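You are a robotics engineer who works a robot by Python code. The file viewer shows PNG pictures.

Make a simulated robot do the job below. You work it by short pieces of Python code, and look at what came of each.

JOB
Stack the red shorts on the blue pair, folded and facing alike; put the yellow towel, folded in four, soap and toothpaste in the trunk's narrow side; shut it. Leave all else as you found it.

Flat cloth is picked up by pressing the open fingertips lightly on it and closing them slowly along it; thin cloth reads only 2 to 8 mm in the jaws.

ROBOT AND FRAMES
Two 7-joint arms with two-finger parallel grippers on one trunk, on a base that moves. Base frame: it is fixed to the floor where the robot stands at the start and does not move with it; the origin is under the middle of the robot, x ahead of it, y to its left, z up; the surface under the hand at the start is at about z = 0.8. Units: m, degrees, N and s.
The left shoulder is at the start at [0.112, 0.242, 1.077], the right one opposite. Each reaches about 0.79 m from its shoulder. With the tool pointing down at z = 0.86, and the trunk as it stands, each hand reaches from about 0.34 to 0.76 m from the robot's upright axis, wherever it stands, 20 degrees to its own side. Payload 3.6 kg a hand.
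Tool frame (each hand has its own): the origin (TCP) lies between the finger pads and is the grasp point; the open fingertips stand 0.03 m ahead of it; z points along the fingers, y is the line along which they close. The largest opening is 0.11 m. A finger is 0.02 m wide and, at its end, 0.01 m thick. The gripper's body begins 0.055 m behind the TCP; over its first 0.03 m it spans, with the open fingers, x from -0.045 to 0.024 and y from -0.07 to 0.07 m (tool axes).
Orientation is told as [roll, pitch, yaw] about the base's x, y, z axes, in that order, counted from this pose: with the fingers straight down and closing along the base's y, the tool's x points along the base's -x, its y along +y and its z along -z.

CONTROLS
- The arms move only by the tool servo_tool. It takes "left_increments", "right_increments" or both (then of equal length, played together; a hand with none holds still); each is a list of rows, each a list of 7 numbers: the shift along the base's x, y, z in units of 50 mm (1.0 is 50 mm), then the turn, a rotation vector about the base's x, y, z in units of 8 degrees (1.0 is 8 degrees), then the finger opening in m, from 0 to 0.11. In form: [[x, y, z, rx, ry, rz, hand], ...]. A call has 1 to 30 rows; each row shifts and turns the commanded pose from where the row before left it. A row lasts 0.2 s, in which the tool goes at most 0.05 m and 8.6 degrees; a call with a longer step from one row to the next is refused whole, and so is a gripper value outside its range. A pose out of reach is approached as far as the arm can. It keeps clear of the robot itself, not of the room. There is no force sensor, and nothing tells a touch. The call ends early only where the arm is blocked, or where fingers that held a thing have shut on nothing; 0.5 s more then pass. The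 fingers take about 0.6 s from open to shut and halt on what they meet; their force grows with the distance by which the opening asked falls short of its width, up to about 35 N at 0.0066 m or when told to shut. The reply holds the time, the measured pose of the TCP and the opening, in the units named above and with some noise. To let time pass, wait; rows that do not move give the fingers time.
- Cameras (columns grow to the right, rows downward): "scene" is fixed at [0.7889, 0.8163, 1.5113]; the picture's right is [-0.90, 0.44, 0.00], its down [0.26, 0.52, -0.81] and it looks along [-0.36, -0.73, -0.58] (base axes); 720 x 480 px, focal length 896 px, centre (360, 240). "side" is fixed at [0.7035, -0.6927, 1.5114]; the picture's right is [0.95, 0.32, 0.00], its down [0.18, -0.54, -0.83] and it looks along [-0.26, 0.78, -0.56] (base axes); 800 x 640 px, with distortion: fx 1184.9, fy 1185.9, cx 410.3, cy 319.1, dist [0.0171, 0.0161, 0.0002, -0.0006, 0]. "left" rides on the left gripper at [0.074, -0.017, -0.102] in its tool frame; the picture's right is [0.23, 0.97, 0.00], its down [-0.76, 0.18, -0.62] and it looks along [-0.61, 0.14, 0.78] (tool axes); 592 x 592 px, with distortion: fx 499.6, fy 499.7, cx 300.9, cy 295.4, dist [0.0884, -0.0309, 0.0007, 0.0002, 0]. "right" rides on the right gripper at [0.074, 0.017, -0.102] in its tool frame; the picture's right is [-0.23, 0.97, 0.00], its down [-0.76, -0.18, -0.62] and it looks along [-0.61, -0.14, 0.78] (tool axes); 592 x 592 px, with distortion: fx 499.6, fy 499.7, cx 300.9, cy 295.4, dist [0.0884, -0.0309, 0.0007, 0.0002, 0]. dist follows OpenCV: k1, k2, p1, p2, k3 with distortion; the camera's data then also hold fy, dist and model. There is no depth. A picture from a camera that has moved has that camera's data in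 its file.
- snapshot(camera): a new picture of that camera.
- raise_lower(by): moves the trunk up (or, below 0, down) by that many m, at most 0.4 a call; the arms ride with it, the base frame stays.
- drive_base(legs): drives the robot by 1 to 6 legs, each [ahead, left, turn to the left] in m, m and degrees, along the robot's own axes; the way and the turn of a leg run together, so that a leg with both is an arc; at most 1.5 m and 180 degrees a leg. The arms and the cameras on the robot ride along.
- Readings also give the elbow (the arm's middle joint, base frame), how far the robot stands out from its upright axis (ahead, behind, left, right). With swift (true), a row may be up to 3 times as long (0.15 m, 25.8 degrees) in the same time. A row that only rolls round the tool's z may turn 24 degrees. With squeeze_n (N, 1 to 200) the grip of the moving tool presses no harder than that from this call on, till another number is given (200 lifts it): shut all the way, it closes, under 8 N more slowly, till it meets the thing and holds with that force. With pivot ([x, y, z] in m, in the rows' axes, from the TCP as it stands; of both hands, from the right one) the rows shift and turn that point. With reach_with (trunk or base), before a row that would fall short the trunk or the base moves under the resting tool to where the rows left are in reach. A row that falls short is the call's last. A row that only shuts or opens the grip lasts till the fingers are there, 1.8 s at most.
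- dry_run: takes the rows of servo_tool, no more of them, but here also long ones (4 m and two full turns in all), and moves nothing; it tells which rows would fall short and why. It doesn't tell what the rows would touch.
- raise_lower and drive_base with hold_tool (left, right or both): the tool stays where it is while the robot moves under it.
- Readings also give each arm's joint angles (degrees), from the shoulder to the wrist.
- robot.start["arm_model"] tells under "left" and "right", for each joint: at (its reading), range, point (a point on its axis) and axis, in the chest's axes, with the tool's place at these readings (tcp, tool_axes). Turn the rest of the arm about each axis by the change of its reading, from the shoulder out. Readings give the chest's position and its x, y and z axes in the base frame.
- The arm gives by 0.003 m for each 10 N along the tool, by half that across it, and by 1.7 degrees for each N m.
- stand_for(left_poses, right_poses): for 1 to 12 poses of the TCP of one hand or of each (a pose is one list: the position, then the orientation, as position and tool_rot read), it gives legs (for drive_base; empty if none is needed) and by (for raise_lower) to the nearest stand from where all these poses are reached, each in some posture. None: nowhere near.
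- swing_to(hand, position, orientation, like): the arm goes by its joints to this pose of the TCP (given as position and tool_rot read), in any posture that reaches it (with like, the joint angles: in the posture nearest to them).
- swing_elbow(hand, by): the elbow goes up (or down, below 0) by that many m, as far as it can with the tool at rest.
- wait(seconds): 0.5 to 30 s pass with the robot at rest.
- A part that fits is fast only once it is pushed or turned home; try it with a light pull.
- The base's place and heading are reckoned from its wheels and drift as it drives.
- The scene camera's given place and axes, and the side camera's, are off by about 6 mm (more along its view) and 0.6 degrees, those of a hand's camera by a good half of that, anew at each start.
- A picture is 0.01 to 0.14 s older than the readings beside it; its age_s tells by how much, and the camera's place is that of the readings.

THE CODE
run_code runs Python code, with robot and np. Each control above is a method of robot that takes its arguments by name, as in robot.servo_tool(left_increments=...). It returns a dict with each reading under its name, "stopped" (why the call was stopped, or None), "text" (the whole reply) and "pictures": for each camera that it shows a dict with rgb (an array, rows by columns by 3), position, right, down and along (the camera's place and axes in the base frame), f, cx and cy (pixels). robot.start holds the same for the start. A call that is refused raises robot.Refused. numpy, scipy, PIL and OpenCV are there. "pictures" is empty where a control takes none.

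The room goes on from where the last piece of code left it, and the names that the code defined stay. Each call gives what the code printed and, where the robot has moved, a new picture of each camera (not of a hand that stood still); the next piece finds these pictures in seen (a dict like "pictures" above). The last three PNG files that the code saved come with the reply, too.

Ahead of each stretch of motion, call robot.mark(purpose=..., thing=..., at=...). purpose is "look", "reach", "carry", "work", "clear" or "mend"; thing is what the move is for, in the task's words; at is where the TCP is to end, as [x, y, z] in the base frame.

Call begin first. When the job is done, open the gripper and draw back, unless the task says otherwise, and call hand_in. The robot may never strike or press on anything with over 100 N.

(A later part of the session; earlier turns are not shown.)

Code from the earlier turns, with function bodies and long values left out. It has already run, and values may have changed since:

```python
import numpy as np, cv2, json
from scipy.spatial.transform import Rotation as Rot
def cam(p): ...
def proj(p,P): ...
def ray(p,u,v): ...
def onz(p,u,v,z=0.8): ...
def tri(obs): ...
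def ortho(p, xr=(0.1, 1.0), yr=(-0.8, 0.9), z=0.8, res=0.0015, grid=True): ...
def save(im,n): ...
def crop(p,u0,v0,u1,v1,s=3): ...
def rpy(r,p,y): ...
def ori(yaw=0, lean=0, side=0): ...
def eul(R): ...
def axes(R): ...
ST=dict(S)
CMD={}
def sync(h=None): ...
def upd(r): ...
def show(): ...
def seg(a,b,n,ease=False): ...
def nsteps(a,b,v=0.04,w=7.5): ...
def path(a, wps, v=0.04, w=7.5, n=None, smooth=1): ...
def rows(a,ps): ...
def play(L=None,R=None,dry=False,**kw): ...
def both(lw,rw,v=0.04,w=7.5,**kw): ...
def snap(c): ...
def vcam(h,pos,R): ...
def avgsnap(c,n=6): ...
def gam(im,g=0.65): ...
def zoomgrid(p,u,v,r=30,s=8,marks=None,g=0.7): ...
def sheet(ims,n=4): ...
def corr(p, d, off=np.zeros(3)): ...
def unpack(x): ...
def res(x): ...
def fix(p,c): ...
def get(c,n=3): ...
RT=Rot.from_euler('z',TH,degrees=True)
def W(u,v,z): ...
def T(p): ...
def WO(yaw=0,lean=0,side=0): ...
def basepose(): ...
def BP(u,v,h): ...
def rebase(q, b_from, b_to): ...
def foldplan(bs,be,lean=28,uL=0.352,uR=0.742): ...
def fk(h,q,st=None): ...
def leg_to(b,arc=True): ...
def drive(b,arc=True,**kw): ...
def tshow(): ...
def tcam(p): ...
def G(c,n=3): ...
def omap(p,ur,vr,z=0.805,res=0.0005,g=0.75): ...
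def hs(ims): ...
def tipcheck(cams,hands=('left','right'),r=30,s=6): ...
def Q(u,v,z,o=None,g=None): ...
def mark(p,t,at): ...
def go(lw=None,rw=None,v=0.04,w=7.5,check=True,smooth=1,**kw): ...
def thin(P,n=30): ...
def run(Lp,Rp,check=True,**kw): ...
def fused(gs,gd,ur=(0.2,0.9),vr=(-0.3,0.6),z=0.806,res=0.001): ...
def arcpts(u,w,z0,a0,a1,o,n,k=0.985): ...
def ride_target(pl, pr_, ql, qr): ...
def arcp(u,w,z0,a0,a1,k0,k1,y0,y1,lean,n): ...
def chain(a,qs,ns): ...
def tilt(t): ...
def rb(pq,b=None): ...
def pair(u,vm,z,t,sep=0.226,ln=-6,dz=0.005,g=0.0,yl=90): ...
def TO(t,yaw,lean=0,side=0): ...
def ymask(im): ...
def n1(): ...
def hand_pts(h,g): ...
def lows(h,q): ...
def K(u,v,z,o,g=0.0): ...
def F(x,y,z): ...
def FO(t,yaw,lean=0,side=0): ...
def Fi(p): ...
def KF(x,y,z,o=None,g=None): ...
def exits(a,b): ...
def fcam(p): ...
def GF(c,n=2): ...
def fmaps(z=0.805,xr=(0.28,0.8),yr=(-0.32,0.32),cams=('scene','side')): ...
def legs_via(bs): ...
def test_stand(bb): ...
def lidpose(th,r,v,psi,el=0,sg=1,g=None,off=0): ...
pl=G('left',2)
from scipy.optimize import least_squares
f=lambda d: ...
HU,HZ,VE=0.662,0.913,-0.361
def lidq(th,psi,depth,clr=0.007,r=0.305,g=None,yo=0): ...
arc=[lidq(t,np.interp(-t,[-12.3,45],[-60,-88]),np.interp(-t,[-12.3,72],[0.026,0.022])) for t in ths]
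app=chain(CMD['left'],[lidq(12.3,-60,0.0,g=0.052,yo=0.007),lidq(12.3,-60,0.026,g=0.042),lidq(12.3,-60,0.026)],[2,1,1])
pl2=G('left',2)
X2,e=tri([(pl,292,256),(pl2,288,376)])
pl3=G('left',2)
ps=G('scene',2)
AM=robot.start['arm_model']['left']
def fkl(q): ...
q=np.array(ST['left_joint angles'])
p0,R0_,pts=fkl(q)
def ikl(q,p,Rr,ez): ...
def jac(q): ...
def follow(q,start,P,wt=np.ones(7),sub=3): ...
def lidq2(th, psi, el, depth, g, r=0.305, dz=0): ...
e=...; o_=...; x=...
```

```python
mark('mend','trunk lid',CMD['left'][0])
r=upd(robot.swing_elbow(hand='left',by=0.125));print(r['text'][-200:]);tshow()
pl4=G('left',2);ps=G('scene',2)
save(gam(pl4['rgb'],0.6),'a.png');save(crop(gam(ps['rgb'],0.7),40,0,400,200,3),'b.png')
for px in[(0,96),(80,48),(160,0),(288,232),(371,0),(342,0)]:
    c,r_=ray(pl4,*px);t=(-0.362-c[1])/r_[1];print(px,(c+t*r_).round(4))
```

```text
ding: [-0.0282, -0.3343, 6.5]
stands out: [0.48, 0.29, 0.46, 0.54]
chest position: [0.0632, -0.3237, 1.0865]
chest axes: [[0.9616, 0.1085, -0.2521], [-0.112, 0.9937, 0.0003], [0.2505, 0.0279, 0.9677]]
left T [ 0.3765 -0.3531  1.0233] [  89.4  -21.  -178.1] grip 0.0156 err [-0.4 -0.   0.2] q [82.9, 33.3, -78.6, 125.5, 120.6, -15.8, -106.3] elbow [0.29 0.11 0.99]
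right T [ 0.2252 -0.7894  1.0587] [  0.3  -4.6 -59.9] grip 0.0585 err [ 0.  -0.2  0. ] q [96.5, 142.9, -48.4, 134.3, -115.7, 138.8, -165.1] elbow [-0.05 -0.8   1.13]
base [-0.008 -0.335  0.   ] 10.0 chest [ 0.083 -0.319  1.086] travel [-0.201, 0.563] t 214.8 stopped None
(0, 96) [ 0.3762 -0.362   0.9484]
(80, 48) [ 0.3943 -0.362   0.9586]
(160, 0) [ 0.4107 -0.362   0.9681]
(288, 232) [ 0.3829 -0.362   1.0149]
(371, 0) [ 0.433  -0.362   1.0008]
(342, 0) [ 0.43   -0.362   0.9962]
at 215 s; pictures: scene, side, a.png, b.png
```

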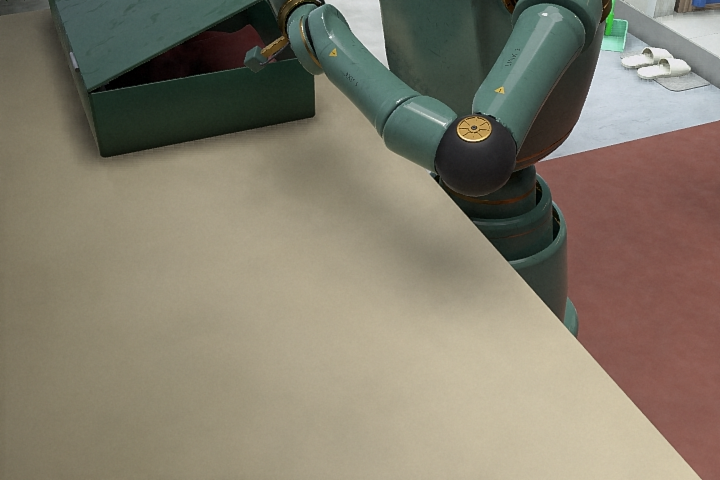

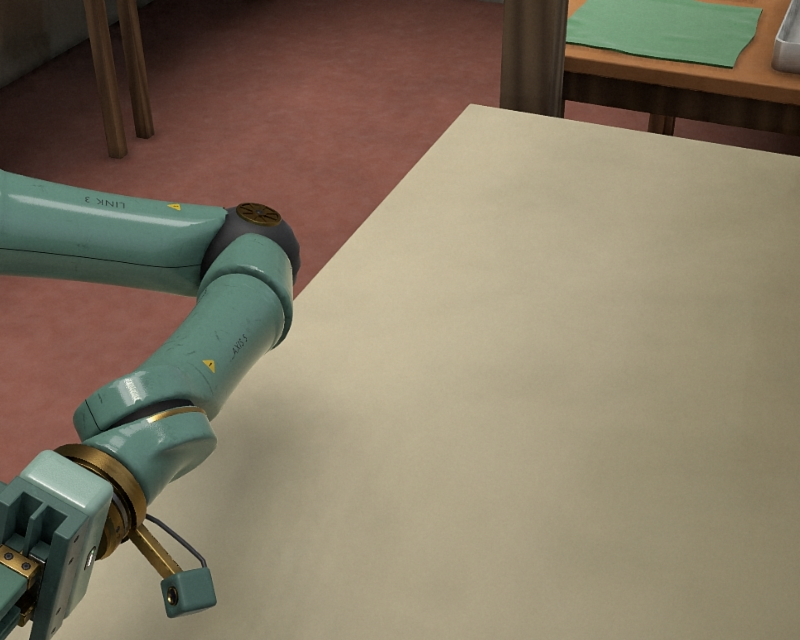

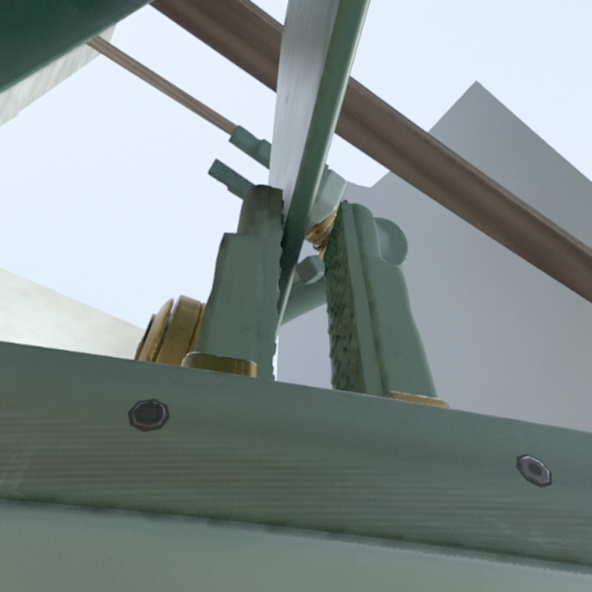

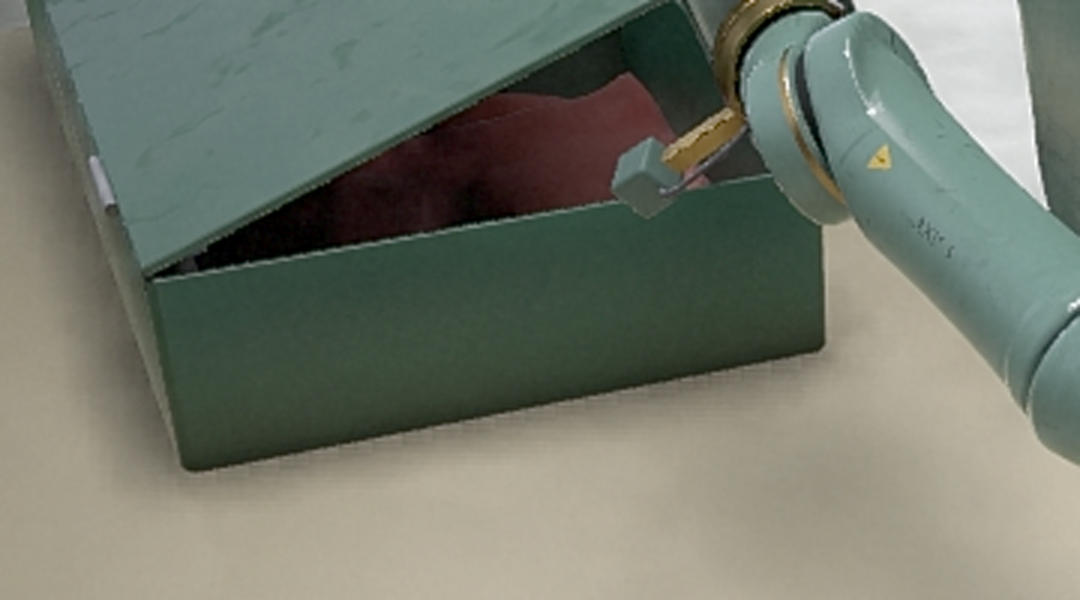

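```python
im=pl4['rgb'].astype(float).sum(2)
for x in(2,20,40,60):
    col=im[40:125,x];y=40+np.argmax(np.diff(cv2.GaussianBlur(col[:,None],(1,5),1)[:,0]))+0.5
    c,r_=ray(pl4,x,y);t=(0.315-c[0])/r_[0];print(x,y,(c+t*r_).round(4))
VE=-0.362;HZ=0.9125
g=CMD['left'][2]
fin=[lidq2(t,-88,-10*k,d,g) for t,k,d in((-71.5,.15,.020),(-75,.35,.020),(-78.5,.55,.019),(-81.5,.75,.018),(-84,.88,.017),(-85.8,.96,.016),(-86.8,1,.015))]
for w in fin:
    M=(RT.inv()*w[1]).as_matrix()@np.diag([-1.,1,-1]);p=T(w[0])
    print(p.round(4),'under finger: tip',(p+M@[0,-g/2-0.010,0.03]).round(4),'at wall',(p+M@[0,-g/2-0.010,0.022]).round(4))
o_=follow(ST['left_joint angles'],CMD['left'],fin);print(o_[-1][0].round(0),[a[1][2].round(3) for a in o_])
print(lows('left',fin[-1]))
print(play(fin,None,dry=True)['text'])
```

```text
2 92.5 [ 0.315  -0.4782  0.9135]
20 81.5 [ 0.315  -0.4958  0.9134]
40 69.5 [ 0.315  -0.518   0.9134]
60 57.5 [ 0.315  -0.5439  0.9134]
[ 0.3737 -0.3521  1.0133] under finger: tip [ 0.3692 -0.3818  0.996 ] at wall [ 0.3689 -0.3738  0.9962]
[ 0.3681 -0.3522  0.9959] under finger: tip [ 0.3646 -0.3813  0.9772] at wall [ 0.3643 -0.3733  0.9777]
[ 0.3636 -0.3514  0.9783] under finger: tip [ 0.361  -0.3797  0.9583] at wall [ 0.3608 -0.3718  0.9591]
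[ 0.3605 -0.3506  0.9631] under finger: tip [ 0.3589 -0.3782  0.942 ] at wall [ 0.3586 -0.3702  0.943 ]
[ 0.3587 -0.3498  0.9503] under finger: tip [ 0.3578 -0.3768  0.9285] at wall [ 0.3575 -0.3689  0.9297]
[ 0.3577 -0.3489  0.9411] under finger: tip [ 0.3573 -0.3756  0.9189] at wall [ 0.357  -0.3677  0.9202]
[ 0.3572 -0.3479  0.9361] under finger: tip [ 0.3571 -0.3745  0.9136] at wall [ 0.3569 -0.3666  0.915 ]
[  81.   35.  -89.  127.  104.  -16. -116.] [np.float64(0.983), np.float64(0.983), np.float64(0.982), np.float64(0.983), np.float64(0.98), np.float64(0.976), np.float64(0.974)]
[0.913, 0.875, 0.906]
every row is in reach
at 215 s; pictures: scene, side
```

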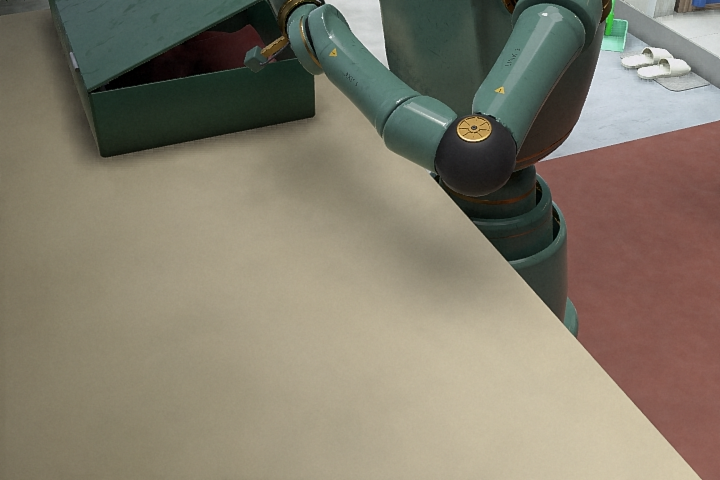

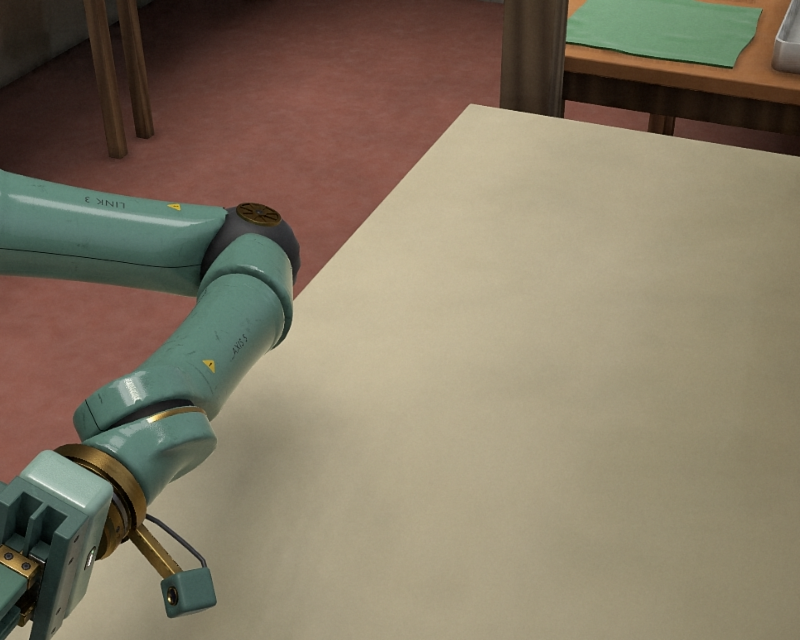

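```python
fin[-1]=lidq2(-86.6,-88,-10,0.015,g)
mark('work','trunk lid',fin[-1][0])
run(fin,None);tshow()
pl5=G('left',2);ps=G('scene',2)
save(gam(pl5['rgb'],0.6),'a.png');save(crop(gam(ps['rgb'],0.7),40,0,400,200,3),'b.png')
```

```text
left T [ 0.3578 -0.3475  0.9373] [  80.4   -3.6 -177.4] grip 0.0155 err [0.5 0.4 0.2] q [80.4, 35.4, -88.6, 126.2, 105.1, -15.4, -117.5] elbow [0.28 0.12 0.97]
right T [ 0.2254 -0.7892  1.0587] [  0.3  -4.6 -59.9] grip 0.0585 err [0.2 0.  0. ] q [96.6, 142.8, -48.8, 134.5, -115.8, 138.7, -164.8] elbow [-0.05 -0.8   1.13]
base [-0.008 -0.335  0.   ] 10.0 chest [ 0.082 -0.319  1.088] travel [-0.201, 0.563] t 216.4 stopped None
at 216 s; pictures: scene, left, side, a.png, b.png
```

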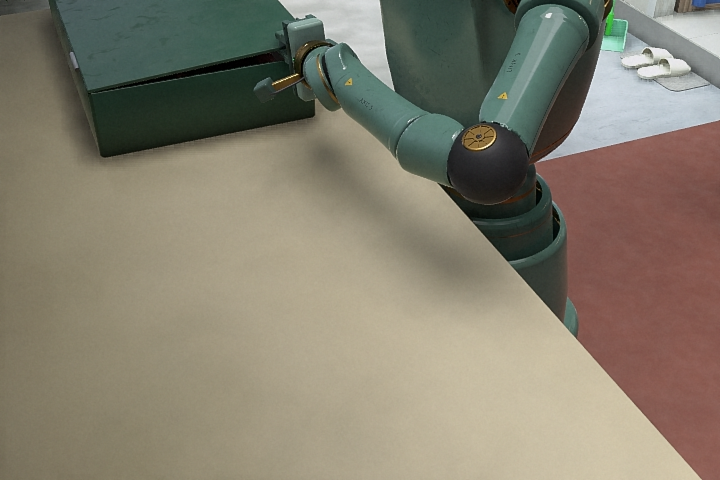

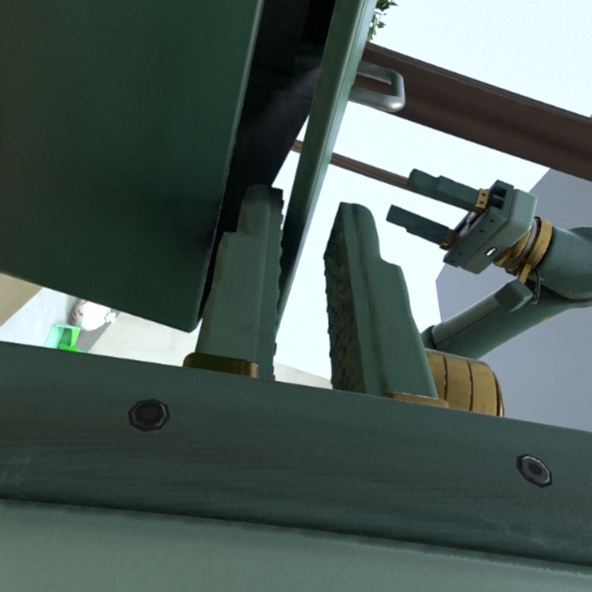

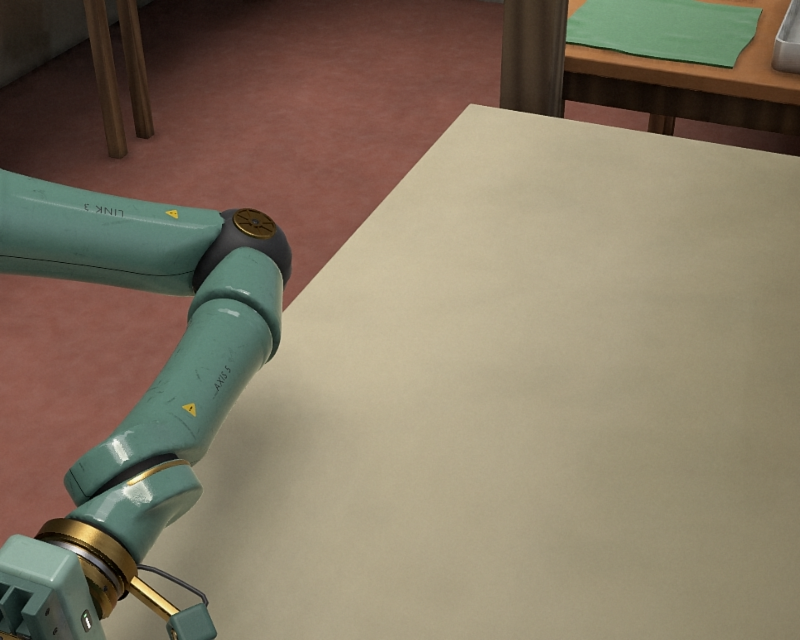

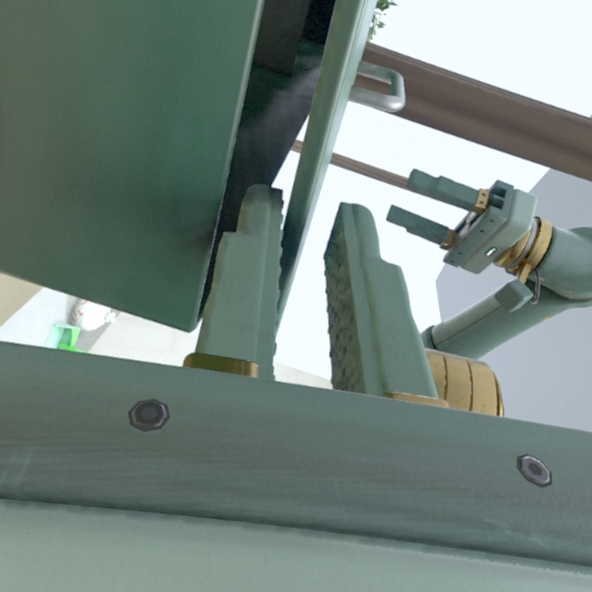

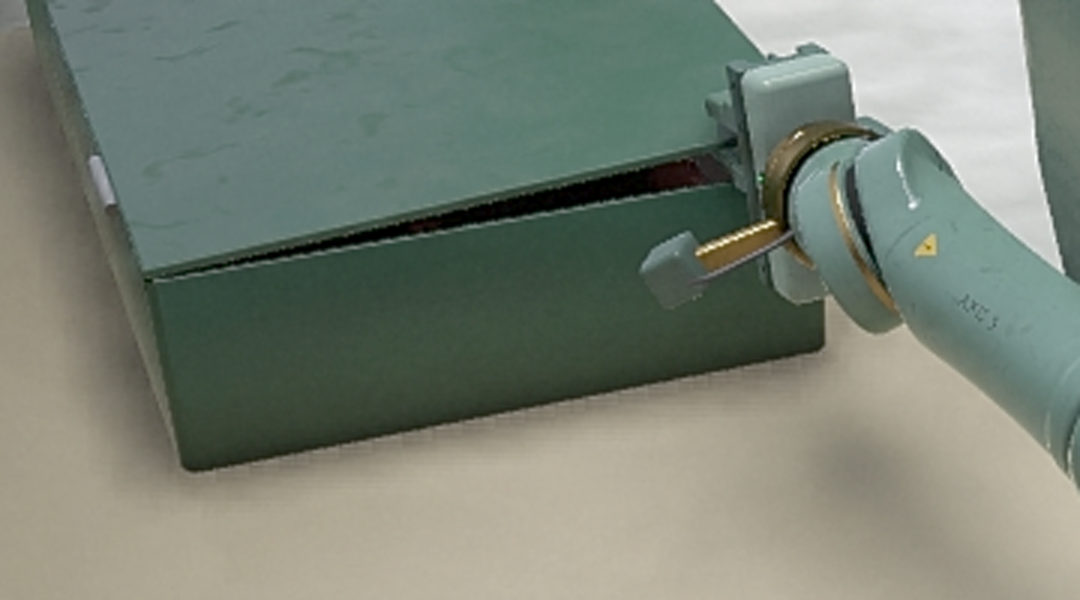

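```python
save(crop(gam(pl5['rgb'],0.5),170,130,330,350,5),'a.png')
for px in[(264,0),(243,108),(224,200),(213,260),(337,0),(300,155),(285,222),(376,0),(332,150)]:
    c,r_=ray(pl5,*px);t=(-0.362-c[1])/r_[1];print(px,(c+t*r_).round(4))
print('wall corner',[ (lambda c,r_:(c+(0.313-c[0])/r_[0]*r_).round(4))(*ray(pl5,*px)) for px in [(196,331),(0,272)]])
P0=T(ST['left_position']);Rm=(RT.inv()*rpy(*ST['left_tool_rot'])).as_matrix()@np.diag([-1.,1,-1])
for y_,z_ in((-g/2,0.03),(-g/2-0.01,0.028),(-g/2-0.01,0.012),(-g/2-0.015,0.012)):
    p=P0+Rm@[0.01,y_,z_];print(p.round(4),proj(pl5,p).round(0))
```

```text
(264, 0) [ 0.4115 -0.362   0.9102]
(243, 108) [ 0.3896 -0.362   0.9108]
(224, 200) [ 0.3655 -0.362   0.9112]
(213, 260) [ 0.3464 -0.362   0.912 ]
(337, 0) [ 0.4162 -0.362   0.9245]
(300, 155) [ 0.3838 -0.362   0.9266]
(285, 222) [ 0.3654 -0.362   0.9281]
(376, 0) [ 0.4185 -0.362   0.9319]
(332, 150) [ 0.3876 -0.362   0.9335]
wall corner [array([ 0.313 , -0.3683,  0.911 ]), array([ 0.313 , -0.3658,  0.8479])]
[ 0.3683 -0.3754  0.9243] [[283. 188.]]
[ 0.3675 -0.3718  0.9148] [[248. 184.]]
[ 0.3669 -0.356   0.9175] [[242. 213.]]
[ 0.3666 -0.3552  0.9125] [[222. 209.]]
at 216 s; pictures: a.png
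```

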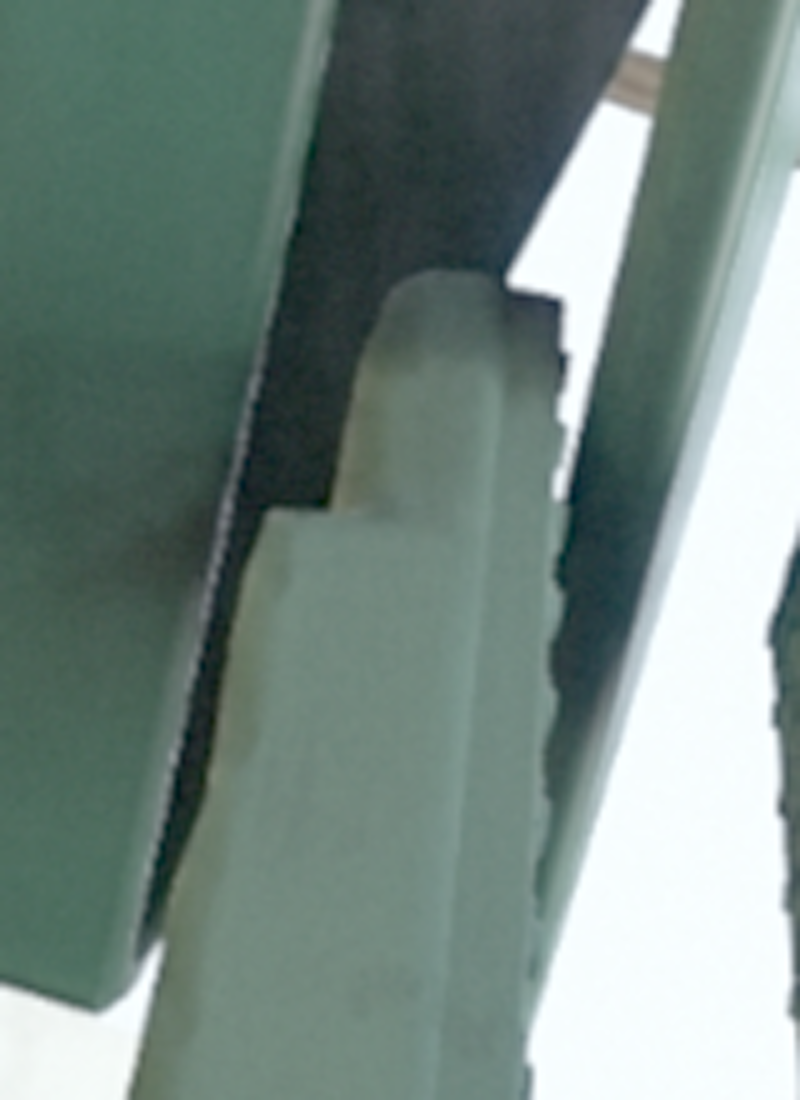

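```python
p,R_,g=CMD['left']
def dq(dv,dz,gg=g,o=None,du=0): return [p+RT.apply([du,dv,dz]),o or R_,gg]
out=[dq(0.004,-0.003),dq(0.008,-0.0045),dq(0.012,-0.005),dq(0.017,-0.005),dq(0.035,-0.002)]
oe=lidpose(-88,0.3,0,-84,-14,1)[0][1]
out+=chain(out[-1],[dq(0.075,0.02,0.04,oe),dq(0.125,0.055,0.06,oe)],[2,2])
o_=follow(ST['left_joint angles'],CMD['left'],out);print([ (a[0].round(0).tolist(),a[1].round(2).tolist()) for a in o_[-3:]])
assert min(a[1][2] for a in o_)>0.93
mark('clear','trunk lid',out[-1][0])
run(out,None);tshow()
pl6=G('left',2);ps=G('scene',3);pr=G('right',2)
save(gam(pl6['rgb'],0.6),'a.png');save(crop(gam(ps['rgb'],0.7),40,0,400,200,3),'b.png');save(gam(pr['rgb'],0.7),'c.png')
```

```text
[([81.0, 50.0, -83.0, 134.0, 115.0, -23.0, -120.0], [0.22, 0.18, 1.0]), ([80.0, 55.0, -77.0, 134.0, 125.0, -28.0, -125.0], [0.2, 0.19, 1.01]), ([79.0, 60.0, -72.0, 135.0, 134.0, -34.0, -128.0], [0.18, 0.2, 1.01])]
left T [ 0.3568 -0.222   0.9932] [  76.2   -2.  -173.5] grip 0.0603 err [-0.5  0.9  1.1] q [79.5, 59.9, -71.7, 135.1, 134.0, -33.7, -127.5] elbow [0.18 0.2  1.01]
right T [ 0.2251 -0.7893  1.0587] [  0.3  -4.6 -59.9] grip 0.0585 err [-0.1 -0.1  0. ] q [96.5, 142.9, -48.5, 134.3, -115.7, 138.8, -165.0] elbow [-0.05 -0.8   1.13]
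base [-0.008 -0.335  0.   ] 10.0 chest [ 0.082 -0.319  1.087] travel [-0.201, 0.563] t 218.7 stopped None
at 219 s; pictures: scene, left, side, a.png, b.png, c.png
```

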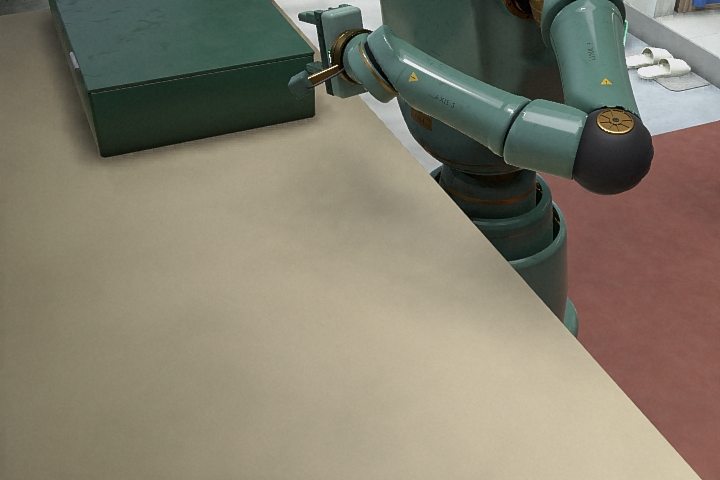

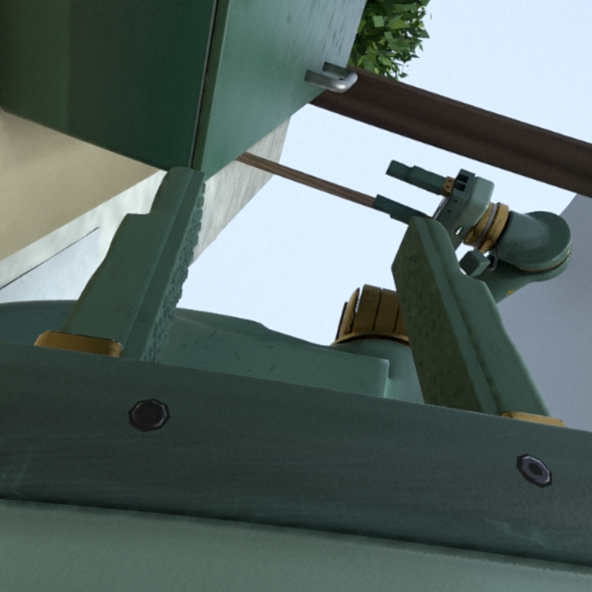

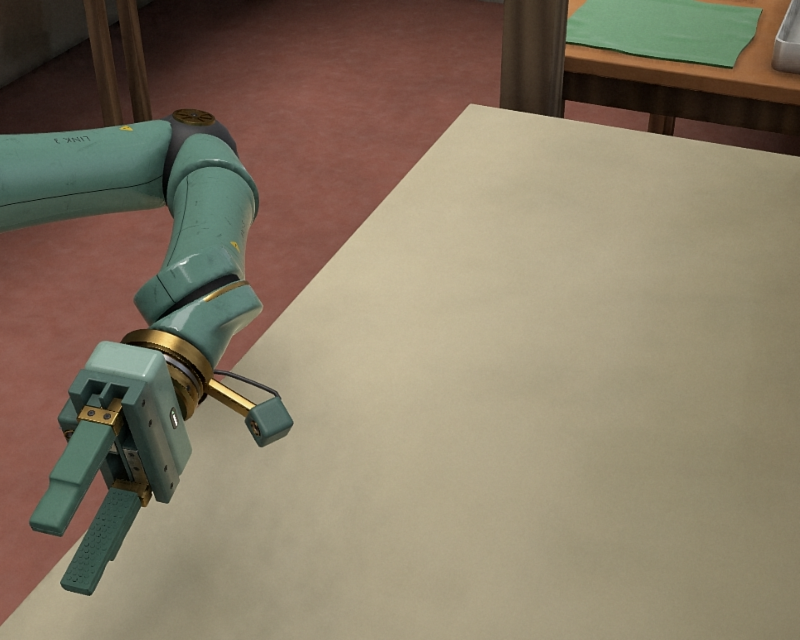

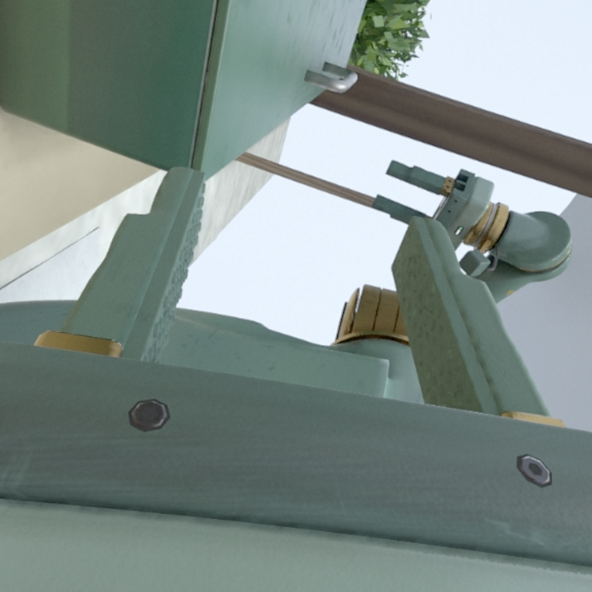

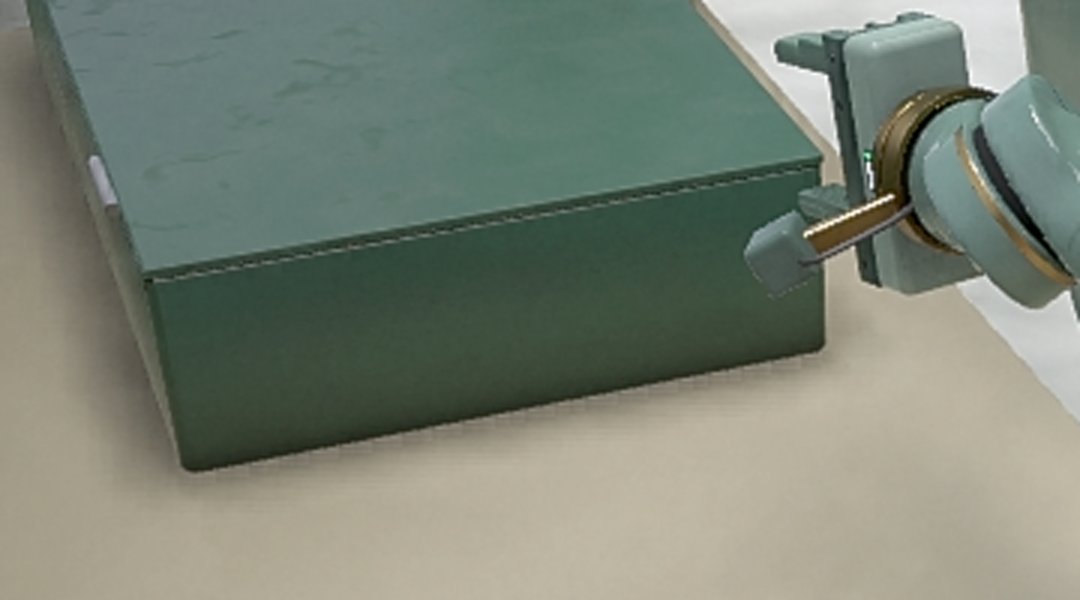

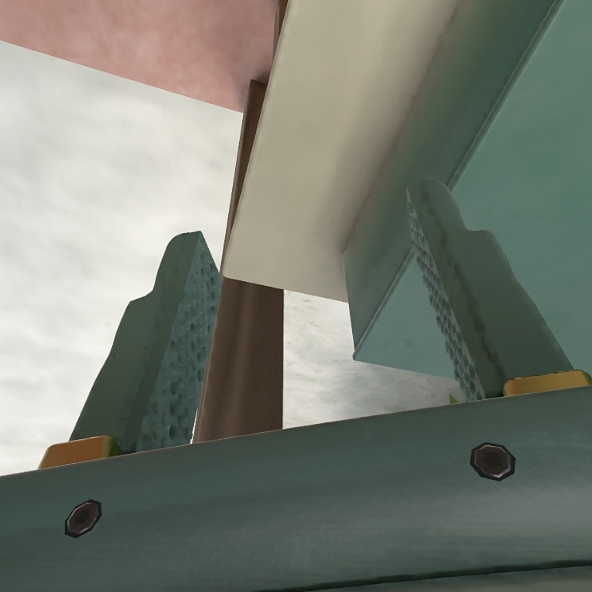

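Request:
hand_in()

```text
Handed in.
```

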